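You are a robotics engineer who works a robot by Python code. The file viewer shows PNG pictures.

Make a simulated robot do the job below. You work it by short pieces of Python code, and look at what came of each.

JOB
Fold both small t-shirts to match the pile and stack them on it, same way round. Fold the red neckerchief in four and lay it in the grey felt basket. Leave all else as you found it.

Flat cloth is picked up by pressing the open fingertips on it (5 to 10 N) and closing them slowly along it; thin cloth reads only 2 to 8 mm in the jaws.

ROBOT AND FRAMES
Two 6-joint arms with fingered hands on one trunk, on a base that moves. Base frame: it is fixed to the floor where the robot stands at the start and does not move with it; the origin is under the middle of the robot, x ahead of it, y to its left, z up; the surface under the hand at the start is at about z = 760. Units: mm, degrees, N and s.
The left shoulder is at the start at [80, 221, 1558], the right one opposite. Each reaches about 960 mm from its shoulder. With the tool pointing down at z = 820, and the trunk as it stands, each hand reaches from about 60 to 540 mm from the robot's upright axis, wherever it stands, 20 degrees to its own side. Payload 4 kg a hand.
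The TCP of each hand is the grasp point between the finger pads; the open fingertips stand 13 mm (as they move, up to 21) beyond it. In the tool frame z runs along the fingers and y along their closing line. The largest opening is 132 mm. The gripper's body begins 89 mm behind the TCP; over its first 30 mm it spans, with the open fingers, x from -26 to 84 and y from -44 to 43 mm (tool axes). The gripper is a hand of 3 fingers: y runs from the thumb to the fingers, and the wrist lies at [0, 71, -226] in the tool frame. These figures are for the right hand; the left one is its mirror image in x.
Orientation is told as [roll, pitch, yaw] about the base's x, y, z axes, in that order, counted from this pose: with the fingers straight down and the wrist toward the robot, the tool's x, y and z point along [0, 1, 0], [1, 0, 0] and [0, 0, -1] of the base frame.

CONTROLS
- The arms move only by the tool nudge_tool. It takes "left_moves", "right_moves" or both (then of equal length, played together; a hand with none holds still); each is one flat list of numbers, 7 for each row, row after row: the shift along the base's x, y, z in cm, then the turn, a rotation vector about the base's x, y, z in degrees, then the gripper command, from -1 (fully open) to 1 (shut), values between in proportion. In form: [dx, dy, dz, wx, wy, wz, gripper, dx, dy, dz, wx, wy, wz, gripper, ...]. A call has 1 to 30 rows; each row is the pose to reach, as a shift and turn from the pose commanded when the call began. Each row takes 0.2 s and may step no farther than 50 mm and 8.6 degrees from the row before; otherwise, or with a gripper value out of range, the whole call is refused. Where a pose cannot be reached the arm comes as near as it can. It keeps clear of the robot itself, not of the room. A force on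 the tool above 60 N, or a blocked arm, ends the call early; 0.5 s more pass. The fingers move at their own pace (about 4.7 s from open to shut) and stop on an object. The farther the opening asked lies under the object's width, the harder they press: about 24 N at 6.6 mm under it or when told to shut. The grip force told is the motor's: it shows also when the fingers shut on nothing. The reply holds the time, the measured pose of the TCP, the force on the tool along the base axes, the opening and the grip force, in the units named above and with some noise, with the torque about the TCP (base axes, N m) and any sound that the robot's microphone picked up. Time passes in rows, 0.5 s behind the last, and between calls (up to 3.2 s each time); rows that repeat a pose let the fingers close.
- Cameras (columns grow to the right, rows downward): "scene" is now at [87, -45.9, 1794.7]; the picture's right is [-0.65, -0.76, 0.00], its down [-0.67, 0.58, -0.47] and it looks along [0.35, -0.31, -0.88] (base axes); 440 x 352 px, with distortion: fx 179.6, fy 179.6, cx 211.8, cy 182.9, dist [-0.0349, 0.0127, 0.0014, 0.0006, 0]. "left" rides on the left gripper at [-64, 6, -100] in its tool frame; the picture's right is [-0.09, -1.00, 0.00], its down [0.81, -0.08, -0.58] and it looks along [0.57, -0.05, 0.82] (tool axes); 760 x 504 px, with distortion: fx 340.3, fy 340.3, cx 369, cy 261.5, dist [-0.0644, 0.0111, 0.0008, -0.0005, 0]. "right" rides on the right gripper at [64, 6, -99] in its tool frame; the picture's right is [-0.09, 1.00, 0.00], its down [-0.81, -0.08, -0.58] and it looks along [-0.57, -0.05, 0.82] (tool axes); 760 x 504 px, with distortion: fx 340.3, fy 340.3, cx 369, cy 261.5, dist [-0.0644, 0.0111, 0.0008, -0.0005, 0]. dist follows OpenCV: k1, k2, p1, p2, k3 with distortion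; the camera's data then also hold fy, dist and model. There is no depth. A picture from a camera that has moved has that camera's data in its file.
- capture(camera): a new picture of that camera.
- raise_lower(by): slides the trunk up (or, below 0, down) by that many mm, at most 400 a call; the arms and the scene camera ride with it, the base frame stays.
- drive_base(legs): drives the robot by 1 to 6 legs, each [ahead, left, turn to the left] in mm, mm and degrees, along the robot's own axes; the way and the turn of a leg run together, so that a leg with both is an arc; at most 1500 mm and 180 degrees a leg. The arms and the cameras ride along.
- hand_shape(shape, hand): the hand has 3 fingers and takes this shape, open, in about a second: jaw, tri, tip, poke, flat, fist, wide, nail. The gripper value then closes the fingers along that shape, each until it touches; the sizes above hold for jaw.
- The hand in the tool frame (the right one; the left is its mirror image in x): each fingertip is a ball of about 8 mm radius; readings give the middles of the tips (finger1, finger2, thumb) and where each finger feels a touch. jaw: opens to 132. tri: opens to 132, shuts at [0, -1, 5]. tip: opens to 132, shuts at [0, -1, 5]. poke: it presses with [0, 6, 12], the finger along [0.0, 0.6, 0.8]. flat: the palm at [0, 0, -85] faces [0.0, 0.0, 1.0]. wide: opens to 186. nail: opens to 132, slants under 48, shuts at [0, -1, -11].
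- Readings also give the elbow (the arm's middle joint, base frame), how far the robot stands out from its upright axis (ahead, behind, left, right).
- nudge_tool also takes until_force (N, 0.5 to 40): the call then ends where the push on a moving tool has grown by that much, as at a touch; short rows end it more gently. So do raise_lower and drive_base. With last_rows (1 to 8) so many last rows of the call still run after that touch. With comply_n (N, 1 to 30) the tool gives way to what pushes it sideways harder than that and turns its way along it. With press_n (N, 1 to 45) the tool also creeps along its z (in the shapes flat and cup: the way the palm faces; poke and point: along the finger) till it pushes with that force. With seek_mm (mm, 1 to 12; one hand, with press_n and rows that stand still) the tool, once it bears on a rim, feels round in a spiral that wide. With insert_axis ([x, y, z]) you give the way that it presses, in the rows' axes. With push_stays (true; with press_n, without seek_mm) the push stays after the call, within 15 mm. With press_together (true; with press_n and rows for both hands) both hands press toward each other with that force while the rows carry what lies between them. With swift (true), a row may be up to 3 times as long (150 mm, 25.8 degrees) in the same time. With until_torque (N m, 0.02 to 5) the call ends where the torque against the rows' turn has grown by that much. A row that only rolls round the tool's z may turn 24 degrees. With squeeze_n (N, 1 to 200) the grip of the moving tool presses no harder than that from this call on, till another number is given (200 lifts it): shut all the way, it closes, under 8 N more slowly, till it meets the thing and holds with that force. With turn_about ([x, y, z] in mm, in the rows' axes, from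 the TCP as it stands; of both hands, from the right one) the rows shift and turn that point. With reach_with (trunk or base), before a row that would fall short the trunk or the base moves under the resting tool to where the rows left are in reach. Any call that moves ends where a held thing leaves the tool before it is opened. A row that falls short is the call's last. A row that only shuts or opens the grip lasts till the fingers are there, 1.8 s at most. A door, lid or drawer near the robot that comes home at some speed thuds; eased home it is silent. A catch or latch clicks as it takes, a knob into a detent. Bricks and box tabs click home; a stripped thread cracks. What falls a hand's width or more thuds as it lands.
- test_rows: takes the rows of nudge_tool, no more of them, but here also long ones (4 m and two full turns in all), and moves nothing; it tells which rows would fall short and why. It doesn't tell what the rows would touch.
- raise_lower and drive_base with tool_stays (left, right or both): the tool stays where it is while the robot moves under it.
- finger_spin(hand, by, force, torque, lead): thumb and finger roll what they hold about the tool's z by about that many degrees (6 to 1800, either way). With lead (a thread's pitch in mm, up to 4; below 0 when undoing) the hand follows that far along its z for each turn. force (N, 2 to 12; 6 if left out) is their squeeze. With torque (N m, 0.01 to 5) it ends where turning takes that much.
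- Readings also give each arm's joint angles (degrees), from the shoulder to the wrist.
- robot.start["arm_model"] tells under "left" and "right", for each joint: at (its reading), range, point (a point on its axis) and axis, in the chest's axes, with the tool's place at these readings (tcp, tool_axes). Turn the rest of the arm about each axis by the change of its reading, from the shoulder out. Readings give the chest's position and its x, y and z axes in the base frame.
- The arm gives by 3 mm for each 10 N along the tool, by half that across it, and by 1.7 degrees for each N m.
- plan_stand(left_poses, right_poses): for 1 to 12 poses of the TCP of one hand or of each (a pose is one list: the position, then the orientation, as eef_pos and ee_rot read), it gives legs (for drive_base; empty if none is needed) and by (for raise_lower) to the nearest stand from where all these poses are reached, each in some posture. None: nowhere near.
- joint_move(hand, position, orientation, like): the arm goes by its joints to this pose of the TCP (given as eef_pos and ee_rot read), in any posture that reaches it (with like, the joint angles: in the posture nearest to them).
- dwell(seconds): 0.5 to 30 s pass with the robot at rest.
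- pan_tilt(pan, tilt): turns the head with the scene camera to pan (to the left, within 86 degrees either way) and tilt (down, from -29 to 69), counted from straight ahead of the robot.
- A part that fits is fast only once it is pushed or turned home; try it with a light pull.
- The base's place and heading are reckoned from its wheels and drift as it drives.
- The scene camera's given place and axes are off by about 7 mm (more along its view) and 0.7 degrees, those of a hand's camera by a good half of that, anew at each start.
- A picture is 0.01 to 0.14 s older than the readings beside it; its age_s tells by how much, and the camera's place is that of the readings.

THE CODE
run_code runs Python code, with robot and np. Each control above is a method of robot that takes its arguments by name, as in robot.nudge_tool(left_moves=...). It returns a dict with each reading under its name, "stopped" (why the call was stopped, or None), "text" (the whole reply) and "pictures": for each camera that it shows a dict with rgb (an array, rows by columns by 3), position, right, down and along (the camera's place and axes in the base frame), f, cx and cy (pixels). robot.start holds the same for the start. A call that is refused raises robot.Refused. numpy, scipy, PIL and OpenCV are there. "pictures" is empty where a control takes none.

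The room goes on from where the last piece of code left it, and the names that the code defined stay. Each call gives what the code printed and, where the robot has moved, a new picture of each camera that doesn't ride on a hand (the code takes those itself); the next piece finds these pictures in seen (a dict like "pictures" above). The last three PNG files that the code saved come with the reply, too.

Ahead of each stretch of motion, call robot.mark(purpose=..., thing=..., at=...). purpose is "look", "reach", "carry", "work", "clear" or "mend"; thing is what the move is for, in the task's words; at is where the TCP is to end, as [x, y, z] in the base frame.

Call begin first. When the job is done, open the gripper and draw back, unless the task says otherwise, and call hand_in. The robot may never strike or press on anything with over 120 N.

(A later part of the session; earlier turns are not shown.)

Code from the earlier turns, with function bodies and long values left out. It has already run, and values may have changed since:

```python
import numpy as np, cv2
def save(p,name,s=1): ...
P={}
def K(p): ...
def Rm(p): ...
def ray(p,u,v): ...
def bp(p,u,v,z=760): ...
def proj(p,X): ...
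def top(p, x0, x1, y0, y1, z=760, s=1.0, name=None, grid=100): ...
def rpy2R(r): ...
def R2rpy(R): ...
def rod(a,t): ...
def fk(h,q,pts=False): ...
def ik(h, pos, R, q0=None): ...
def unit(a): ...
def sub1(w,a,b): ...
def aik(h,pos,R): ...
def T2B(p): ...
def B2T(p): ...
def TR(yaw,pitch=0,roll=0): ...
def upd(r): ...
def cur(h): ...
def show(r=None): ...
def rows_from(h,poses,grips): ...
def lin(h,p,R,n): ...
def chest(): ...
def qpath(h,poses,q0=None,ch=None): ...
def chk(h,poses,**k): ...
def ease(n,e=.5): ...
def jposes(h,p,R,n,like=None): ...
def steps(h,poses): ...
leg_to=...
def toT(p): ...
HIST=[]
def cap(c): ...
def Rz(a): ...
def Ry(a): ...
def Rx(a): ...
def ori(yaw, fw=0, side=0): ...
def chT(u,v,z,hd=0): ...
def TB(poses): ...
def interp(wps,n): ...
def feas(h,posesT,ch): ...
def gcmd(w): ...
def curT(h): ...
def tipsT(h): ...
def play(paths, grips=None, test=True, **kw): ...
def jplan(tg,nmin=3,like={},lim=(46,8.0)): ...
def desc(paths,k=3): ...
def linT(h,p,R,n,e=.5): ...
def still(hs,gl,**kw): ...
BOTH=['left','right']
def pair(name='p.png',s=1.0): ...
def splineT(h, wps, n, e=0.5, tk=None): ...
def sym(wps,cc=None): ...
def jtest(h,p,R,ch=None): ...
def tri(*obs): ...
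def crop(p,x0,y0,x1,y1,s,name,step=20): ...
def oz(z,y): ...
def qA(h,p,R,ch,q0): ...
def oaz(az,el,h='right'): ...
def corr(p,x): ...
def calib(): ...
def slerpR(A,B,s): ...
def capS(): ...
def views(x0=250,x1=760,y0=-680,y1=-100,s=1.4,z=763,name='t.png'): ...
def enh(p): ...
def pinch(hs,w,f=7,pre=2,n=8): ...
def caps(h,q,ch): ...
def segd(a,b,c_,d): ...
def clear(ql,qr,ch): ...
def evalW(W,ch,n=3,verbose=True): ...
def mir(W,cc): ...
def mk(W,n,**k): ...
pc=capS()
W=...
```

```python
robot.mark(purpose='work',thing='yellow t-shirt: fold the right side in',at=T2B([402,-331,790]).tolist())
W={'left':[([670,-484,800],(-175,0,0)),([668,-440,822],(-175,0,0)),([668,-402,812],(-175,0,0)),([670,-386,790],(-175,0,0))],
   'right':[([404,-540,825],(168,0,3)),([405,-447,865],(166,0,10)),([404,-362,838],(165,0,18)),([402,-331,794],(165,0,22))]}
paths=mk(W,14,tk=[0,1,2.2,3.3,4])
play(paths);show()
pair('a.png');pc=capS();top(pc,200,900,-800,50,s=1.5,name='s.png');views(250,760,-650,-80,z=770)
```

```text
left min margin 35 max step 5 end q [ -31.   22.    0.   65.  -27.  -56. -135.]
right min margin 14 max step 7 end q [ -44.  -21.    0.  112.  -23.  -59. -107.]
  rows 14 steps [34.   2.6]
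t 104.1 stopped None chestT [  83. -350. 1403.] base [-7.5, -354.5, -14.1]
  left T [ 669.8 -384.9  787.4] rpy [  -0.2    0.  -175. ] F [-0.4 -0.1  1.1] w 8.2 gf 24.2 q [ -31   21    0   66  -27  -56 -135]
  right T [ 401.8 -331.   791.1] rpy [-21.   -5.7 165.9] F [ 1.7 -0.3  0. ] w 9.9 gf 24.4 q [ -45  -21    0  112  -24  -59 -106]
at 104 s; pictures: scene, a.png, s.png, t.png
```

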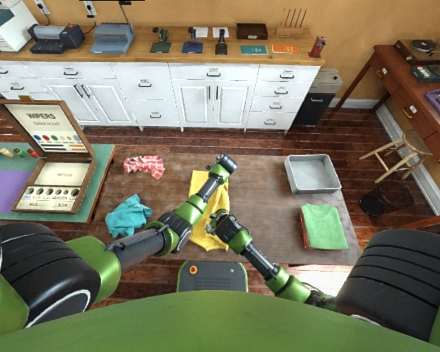

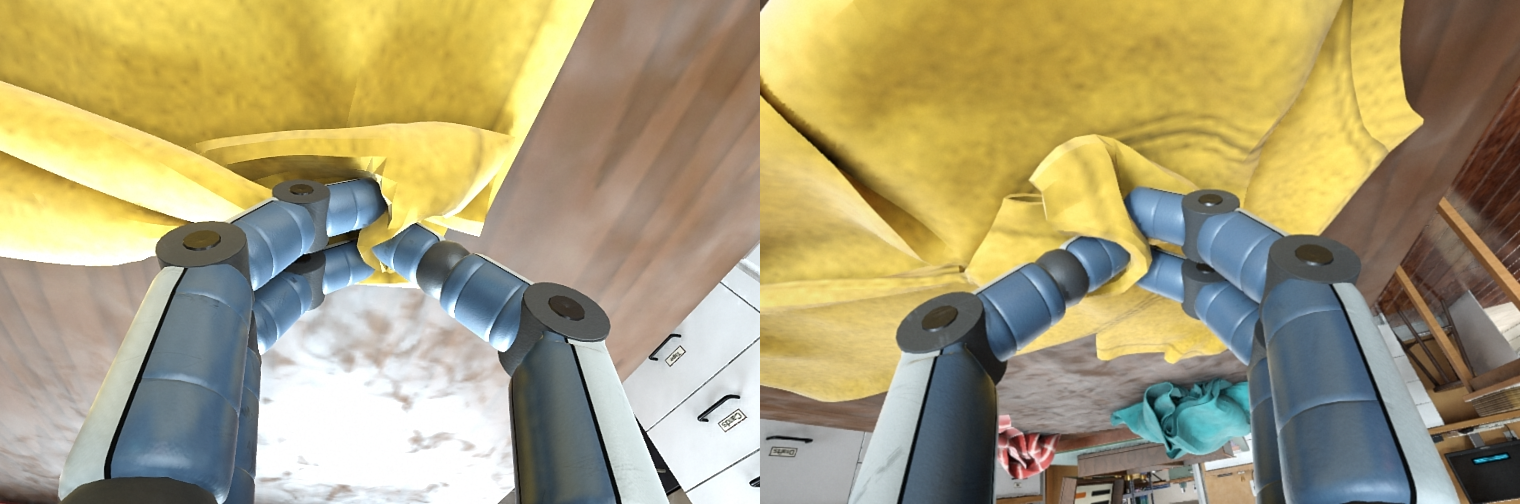

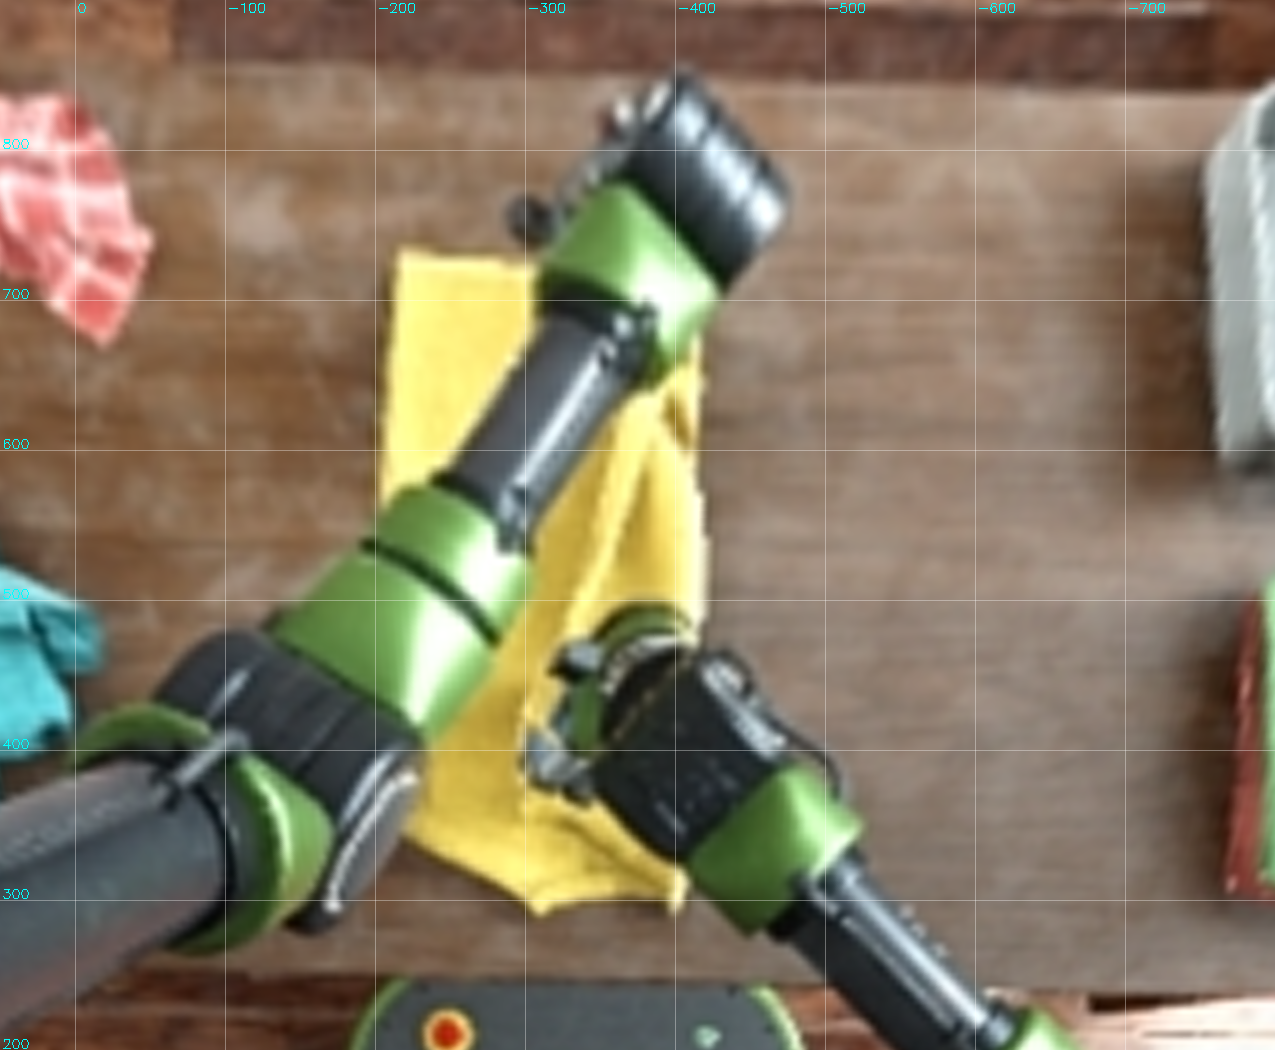

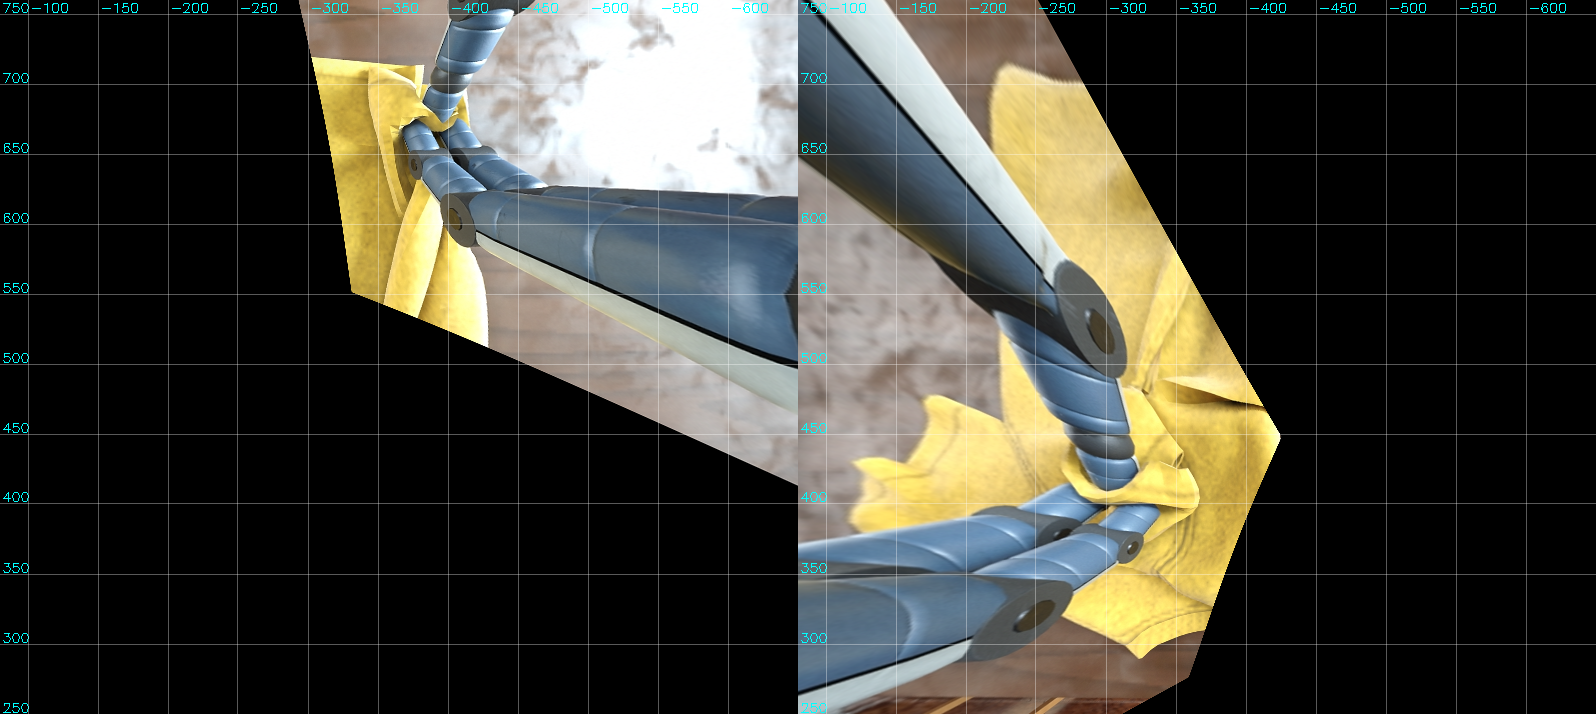

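```python
robot.mark(purpose='mend',thing='yellow t-shirt: right fold line',at=T2B([402,-368,842]).tolist())
W={'left':[([668,-415,815],(-175,0,-8)),([668,-468,812],(-175,0,-12)),([668,-445,818],(-175,0,-22)),([668,-420,812],(-175,0,-30))],
   'right':[([403,-385,850],(165,0,12)),([400,-478,866],(165,0,0)),([400,-425,872],(165,0,0)),([400,-378,850],(165,0,3))]}
print(evalW(W,chT(80,-352,1403)))
paths=mk(W,15,tk=[0,1,2.3,3.2,4])
play(paths);show()
pair('a.png');pc=capS();top(pc,200,900,-800,50,s=1.5,name='s.png');views(250,760,-650,-80,z=770)
```

```text
({'left': 28, 'right': 17}, 36)
left min margin 29 max step 5 end q [ -23.   15.    0.   74.    5.  -43. -143.]
right min margin 17 max step 4 end q [ -49.  -18.    0.  121.  -34.  -83. -117.]
  rows 15 steps [29.8  3.9]
t 108.3 stopped None chestT [  83. -350. 1403.] base [-7.5, -354.5, -14.1]
  left T [ 667.8 -420.8  811.5] rpy [  29.8   -2.7 -175.8] F [ 0.3  0.2 -0.8] w 8.2 gf 24.1 q [ -23   15    0   75    5  -44 -143]
  right T [ 400.  -377.4  850. ] rpy [ -3.   -0.9 165.2] F [ 1.1 -0.8 -0.6] w 9.9 gf 24.0 q [ -49  -18    0  122  -34  -83 -116]
at 108 s; pictures: scene, a.png, s.png, t.png
```

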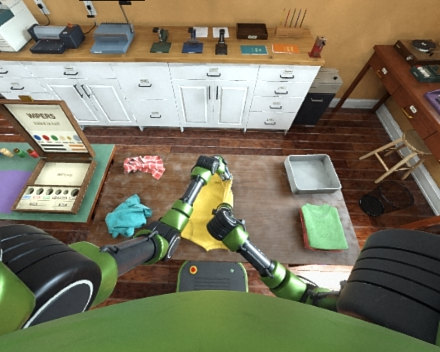

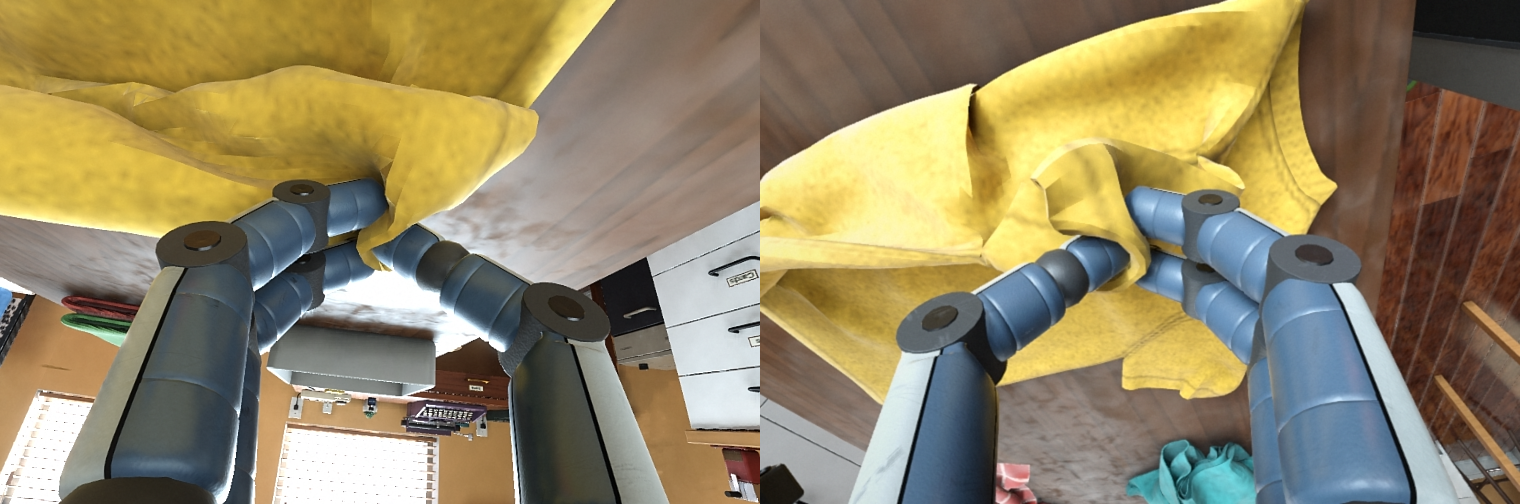

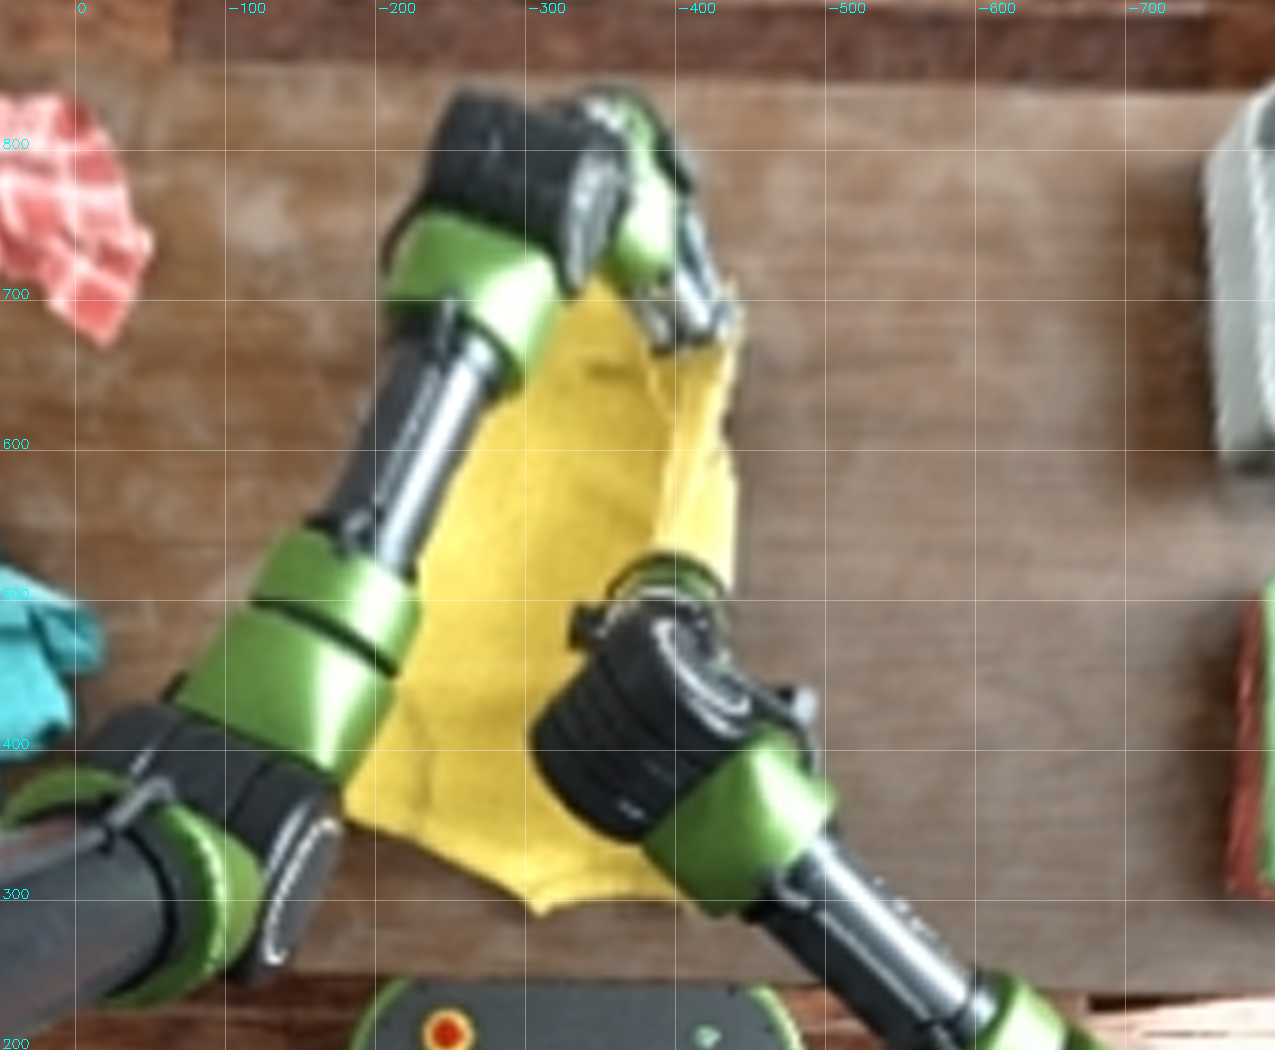

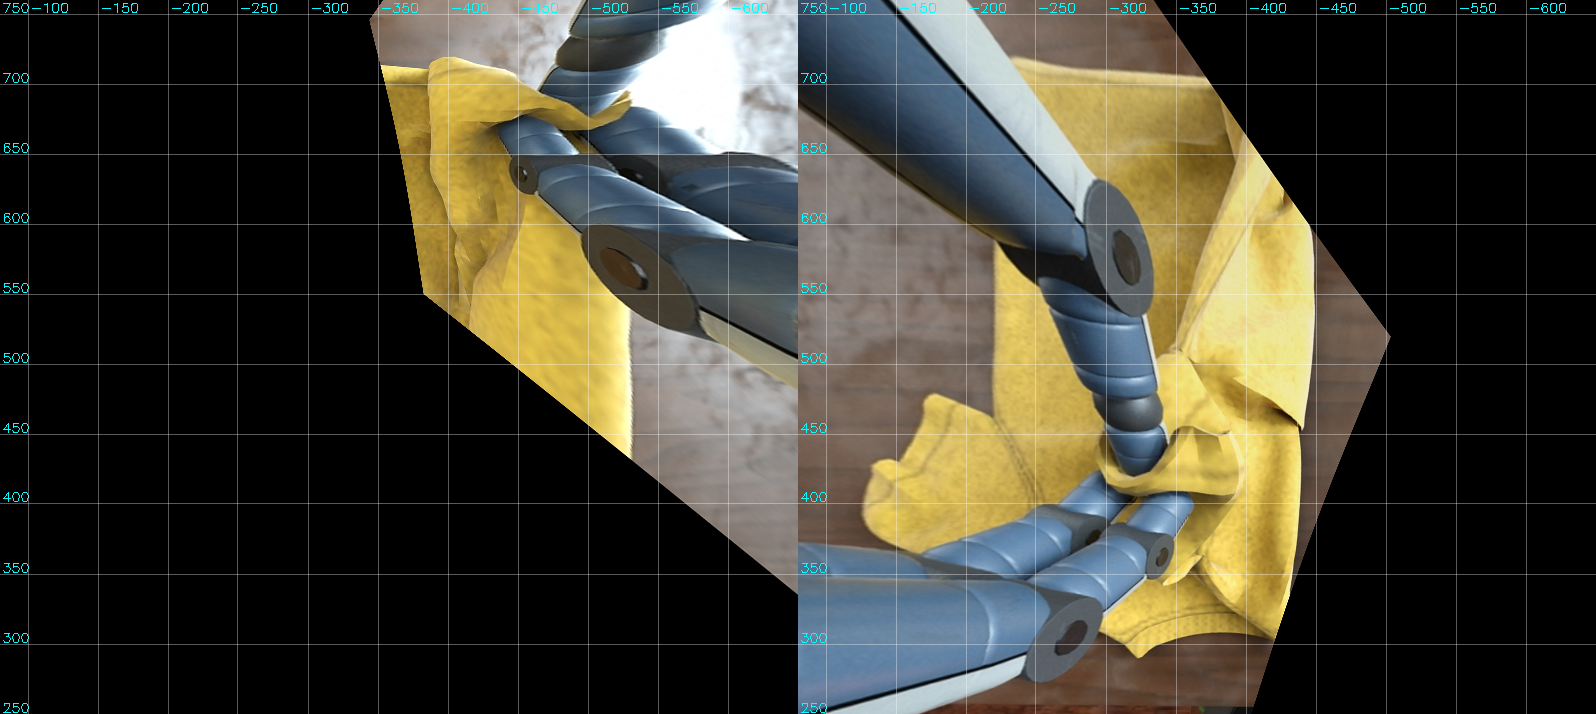

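```python
crop(enh(P['right']),0,0,600,430,2,'r.png',40);crop(enh(P['left']),0,0,640,300,2,'l.png',40);
pp=[p for k,t,p in HIST if k=='right' and abs(t-94.3)<1][-1]
top(enh(pp),300,760,-640,-100,z=765,s=2.2,name='t.png',grid=0);
```

```text
at 108 s; pictures: r.png, l.png, t.png
```

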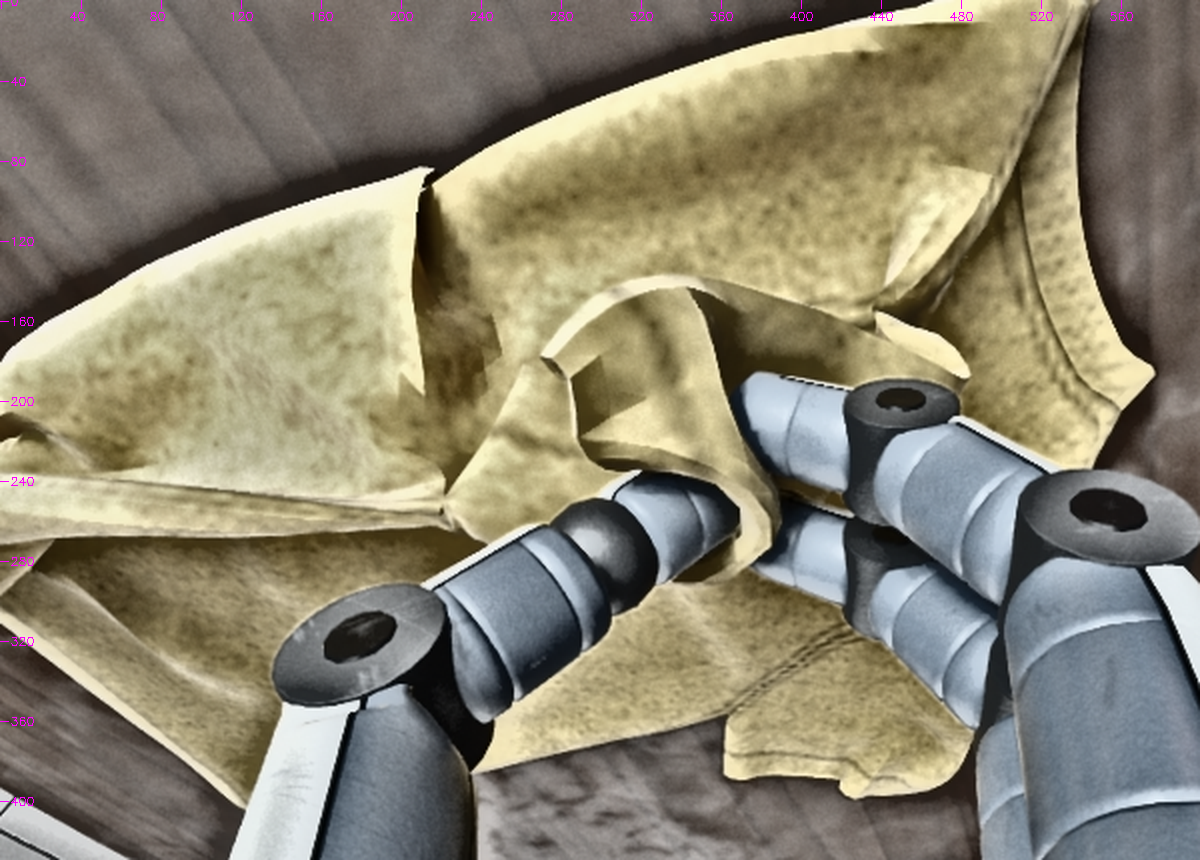

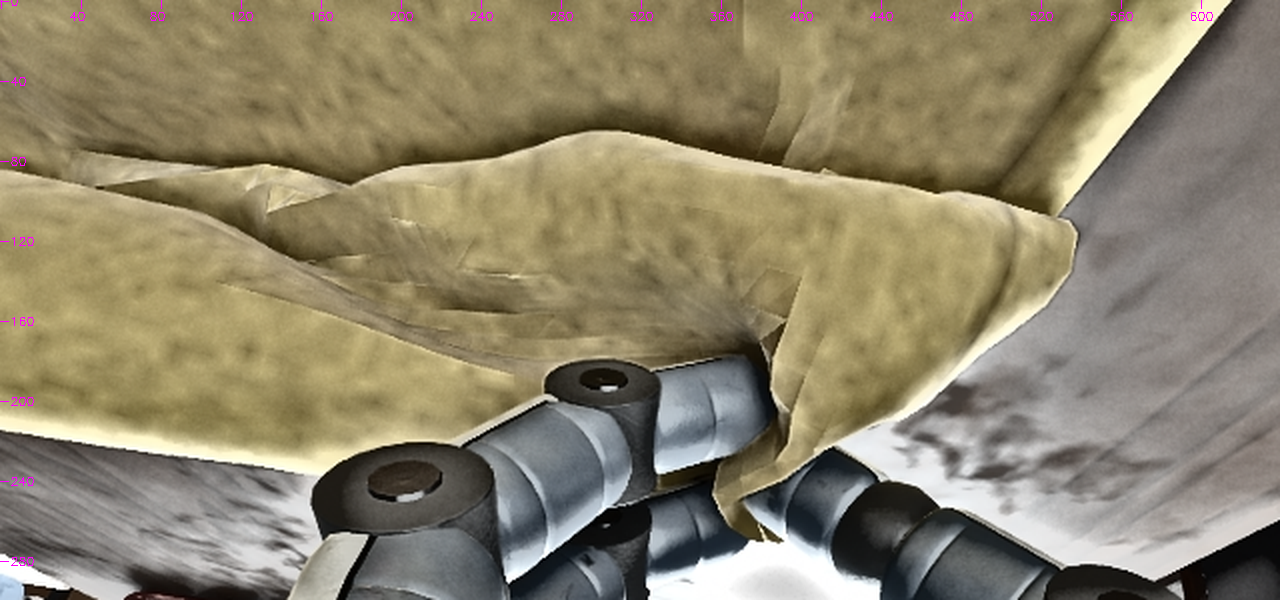

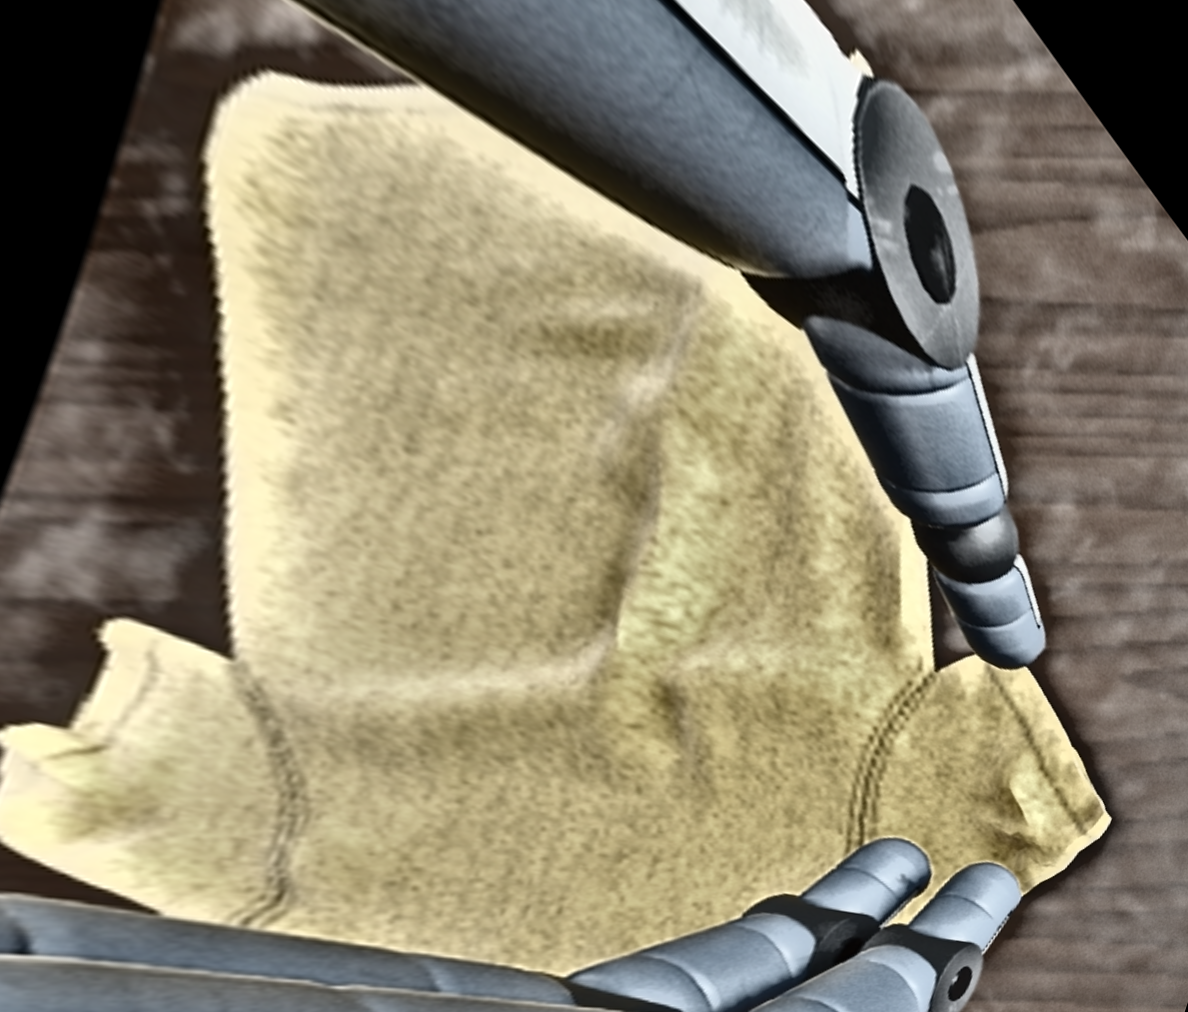

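```python
robot.mark(purpose='mend',thing='yellow t-shirt: pleats in the front layer',at=T2B([675,-515,785]).tolist())
W={'left':[([670,-470,818],(-175,0,-12)),([674,-510,795],(-175,0,0)),([676,-518,785],(-175,0,0))],
   'right':[([400,-475,868],(167,0,0)),([400,-550,820],(170,0,0)),([400,-572,784],(170,0,0))]}
paths=mk(W,10,tk=[0,1,2,2.7])
play(paths)
still(BOTH,[gcmd(42)]*2);show()
pair('a.png');pc=capS();top(pc,200,900,-800,50,s=1.5,name='s.png');
```

```text
left min margin 24 max step 11 end q [ -42.   44.    0.   26.  -39.  -47. -112.]
right min margin 10 max step 8 end q [  -3.  -32.    0.  119.  -11.  -48. -162.]
  rows 10 steps [33.1  5.3]
t 112.9 stopped None chestT [  82. -351. 1403.] base [-7.5, -354.5, -14.1]
  left T [ 676.8 -517.7  785.1] rpy [ 1.00e-01  3.00e-01 -1.75e+02] F [ 0.2 -0.4  0.2] w 41.9 gf 0.0 q [ -42   42    0   31  -38  -49 -114]
  right T [ 400.  -572.8  783.8] rpy [-1.000e-01 -1.000e-01  1.697e+02] F [0.4 0.2 0.1] w 43.2 gf 0.1 q [  -3  -33    0  120  -12  -48 -161]
at 113 s; pictures: scene, a.png, s.png
```

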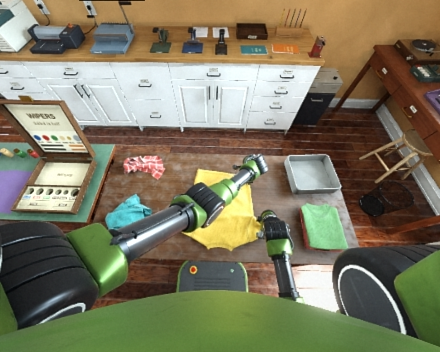

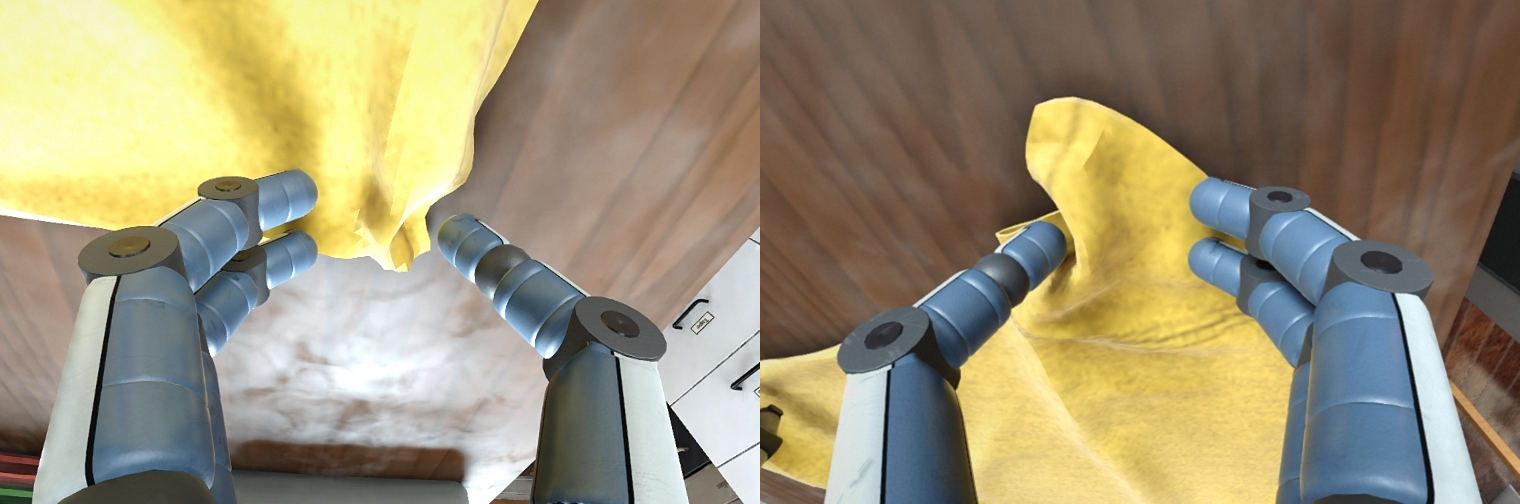

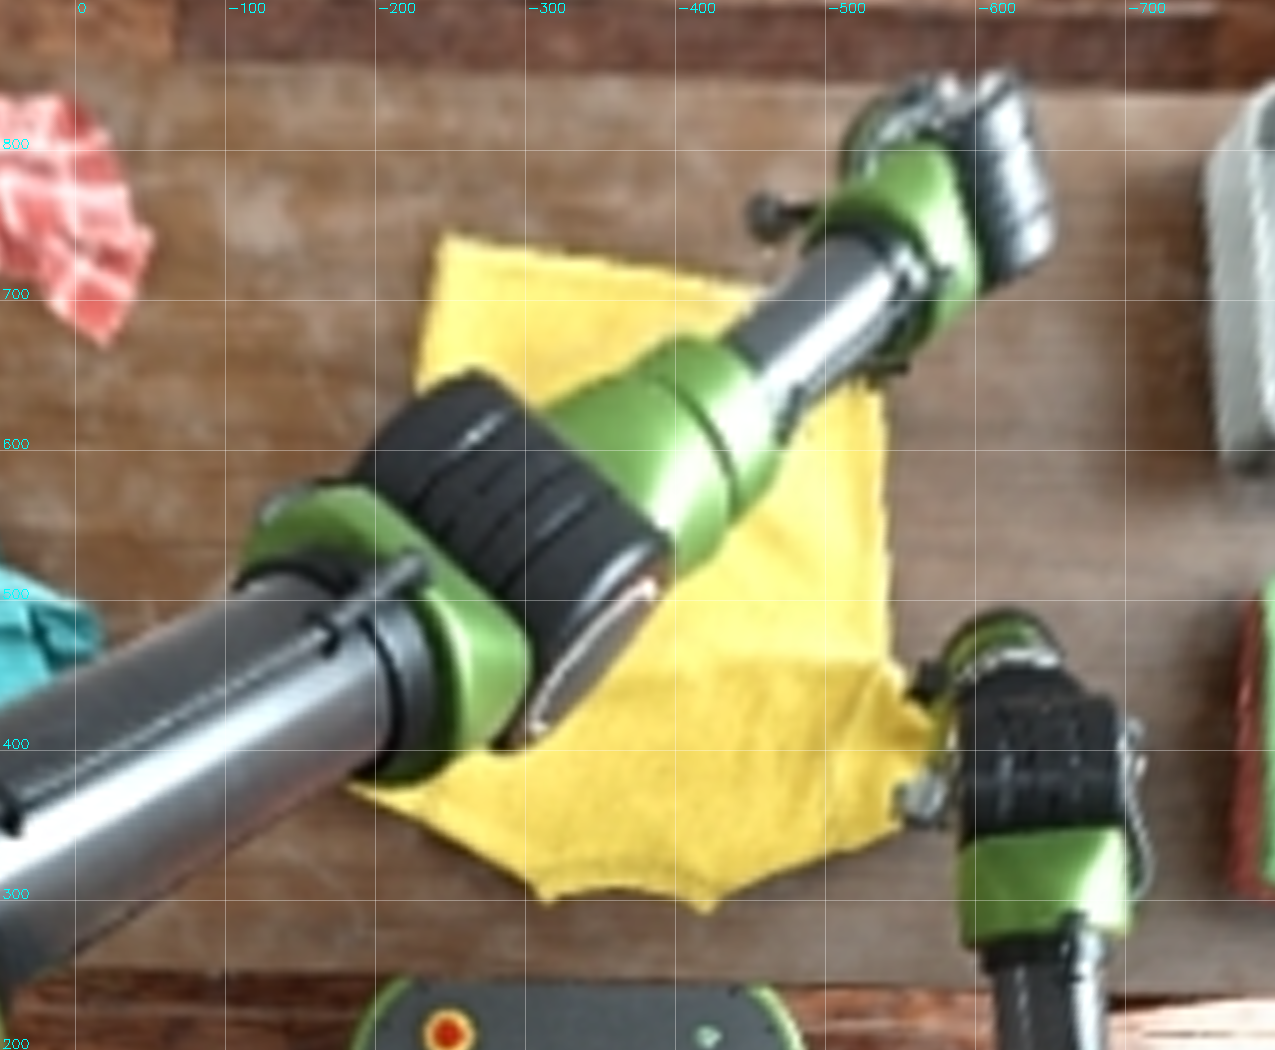

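```python
W={'left':[([676,-510,830],(-175,0,0)),([700,-300,850],(-168,0,0)),([710,-222,835],(-165,0,0))],
   'right':[([402,-574,835],(170,0,0)),([580,-590,855],(166,0,0)),([675,-572,835],(165,0,0))]}
paths=mk(W,11,tk=[0,1,3,4.2])
play(paths);show()
pair('a.png');views(450,800,-620,-170,s=1.8);pc=capS();top(pc,200,900,-800,50,s=1.5,name='s.png');
```

```text
left min margin 24 max step 7 end q [ -13.   18.    0.   78.  -20.  -62. -148.]
right min margin 5 max step 6 end q [  -2.   10.    0.   89.  -12.  -61. -161.]
  rows 16 steps [44.9  1.5]
t 117.4 stopped None chestT [  84. -350. 1403.] base [-7.5, -354.5, -14.1]
  left T [ 709.4 -222.   835.5] rpy [-1.000e-01 -2.000e-01 -1.652e+02] F [ 0.1  0.2 -0.1] w 41.6 gf 0.1 q [ -13   18    0   80  -20  -62 -148]
  right T [ 675.2 -571.4  835. ] rpy [-1.000e-01  2.000e-01  1.652e+02] F [0.3 0.1 0.3] w 43.2 gf 0.0 q [  -2    9    0   91  -12  -62 -161]
at 117 s; pictures: scene, a.png, t.png, s.png
```

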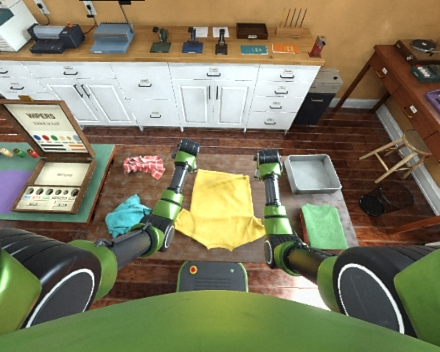

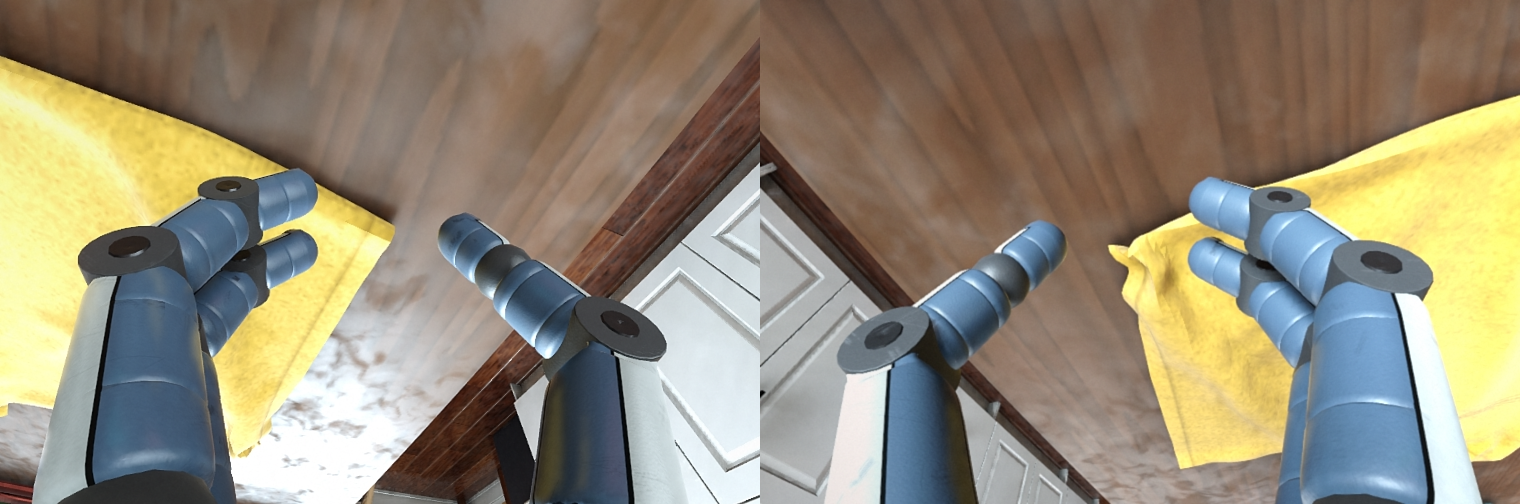

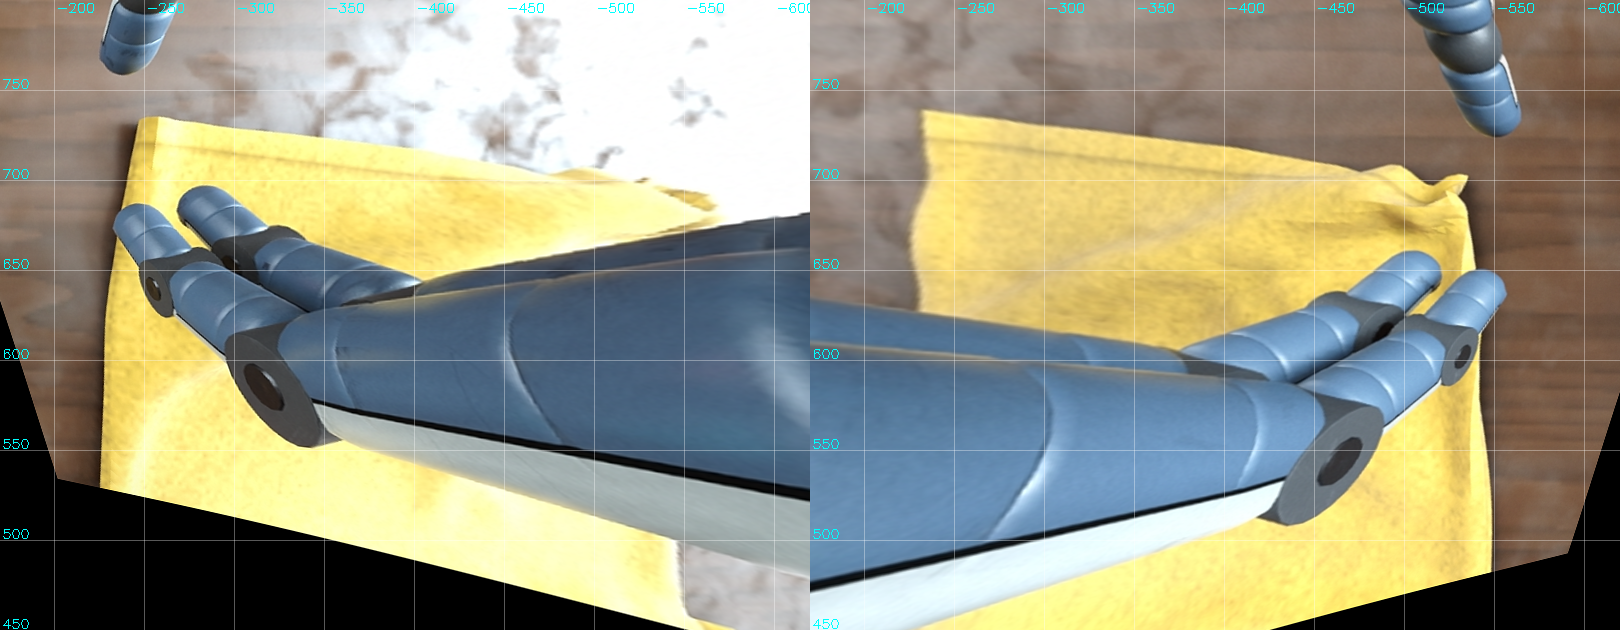

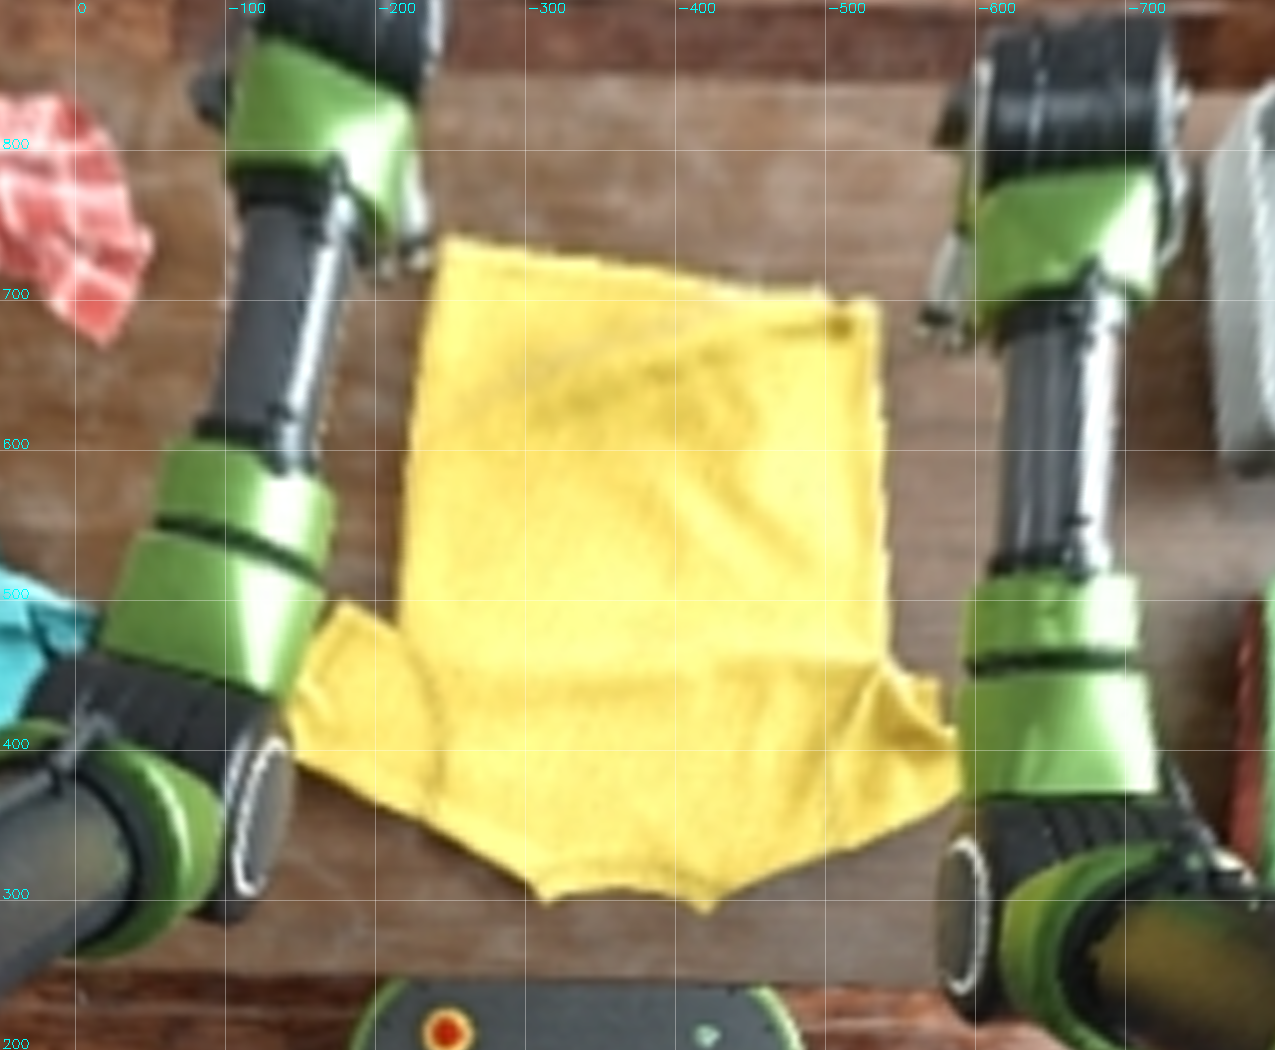

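```python
W={'left':[([704,-250,803],(-173,0,0)),([703,-256,780],(-175,0,0))],'right':[([666,-530,803],(171,0,0)),([664,-523,780],(172,0,0))]}
play(mk(W,5,tk=[0,3,5]),{h:gcmd(38) for h in BOTH})
pinch(BOTH,38,pre=3)
W={'left':[([690,-250,830],(-175,0,0)),([620,-240,940],(-172,0,0))],'right':[([660,-520,830],(172,0,0)),([615,-505,940],(172,0,0))]}
play(mk(W,9));show()
pair('a.png');save(capS(),'s.png',3)
```

```text
left min margin 19 max step 3 end q [ -16.   18.    0.   69.  -17.  -51. -153.]
right min margin 11 max step 2 end q [  -7.    9.    0.   82.  -12.  -53. -160.]
  rows 5 steps [21.1  3.1]
t 124.1 stopped None chestT [  82. -350. 1403.] base [-7.4, -354.5, -14.1]
  left T [ 703.6 -256.4  772.4] rpy [   0.2    0.4 -174.7] F [-1.   0.5  7.5] w 5.9 gf 24.3 q [ -16   18    0   68  -18  -49 -152]
  right T [ 664.  -522.6  773.3] rpy [1.000e-01 1.000e-01 1.718e+02] F [-0.5 -0.3  5.7] w 9.9 gf 23.6 q [  -7    9    0   81  -13  -52 -160]
left [[-11.8, 0.7, 1.2], [12.1, 7.3, 2.4], [-0.2, -4.9, -0.6]]
right [[11.8, 6.9, 2.1], [-12.4, 6.6, 3.0], [-0.3, -7.2, 0.7]]
left min margin 14 max step 6 end q [ -18.    8.    0.  110.  -16.  -81. -158.]
right min margin 9 max step 4 end q [ -11.    6.    0.  113.  -12.  -81. -163.]
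  rows 9 steps [25.9  0.7]
STOPPED stopped in row 9 (left hand): the held thing left the tool; the commanded pose is now the measured one
t 126.6 stopped stopped in row 9 (left hand): the held thing left the tool; the commanded pose is now the measured one chestT [  84. -350. 1403.] base [-7.5, -354.5, -14.1]
  left T [ 620.3 -239.7  936.9] rpy [   0.    -0.2 -172.2] F [ 0.1 -0.2 -0.3] w 0.0 gf 6.7 q [ -18    8    0  110  -16  -81 -158]
  right T [ 615.  -505.   936.6] rpy [1.000e-01 0.000e+00 1.723e+02] F [ 0.1 -0.4 -1.3] w 9.6 gf 24.0 q [ -11    5    0  114  -12  -80 -163]
at 128 s; pictures: scene, a.png, s.png
```

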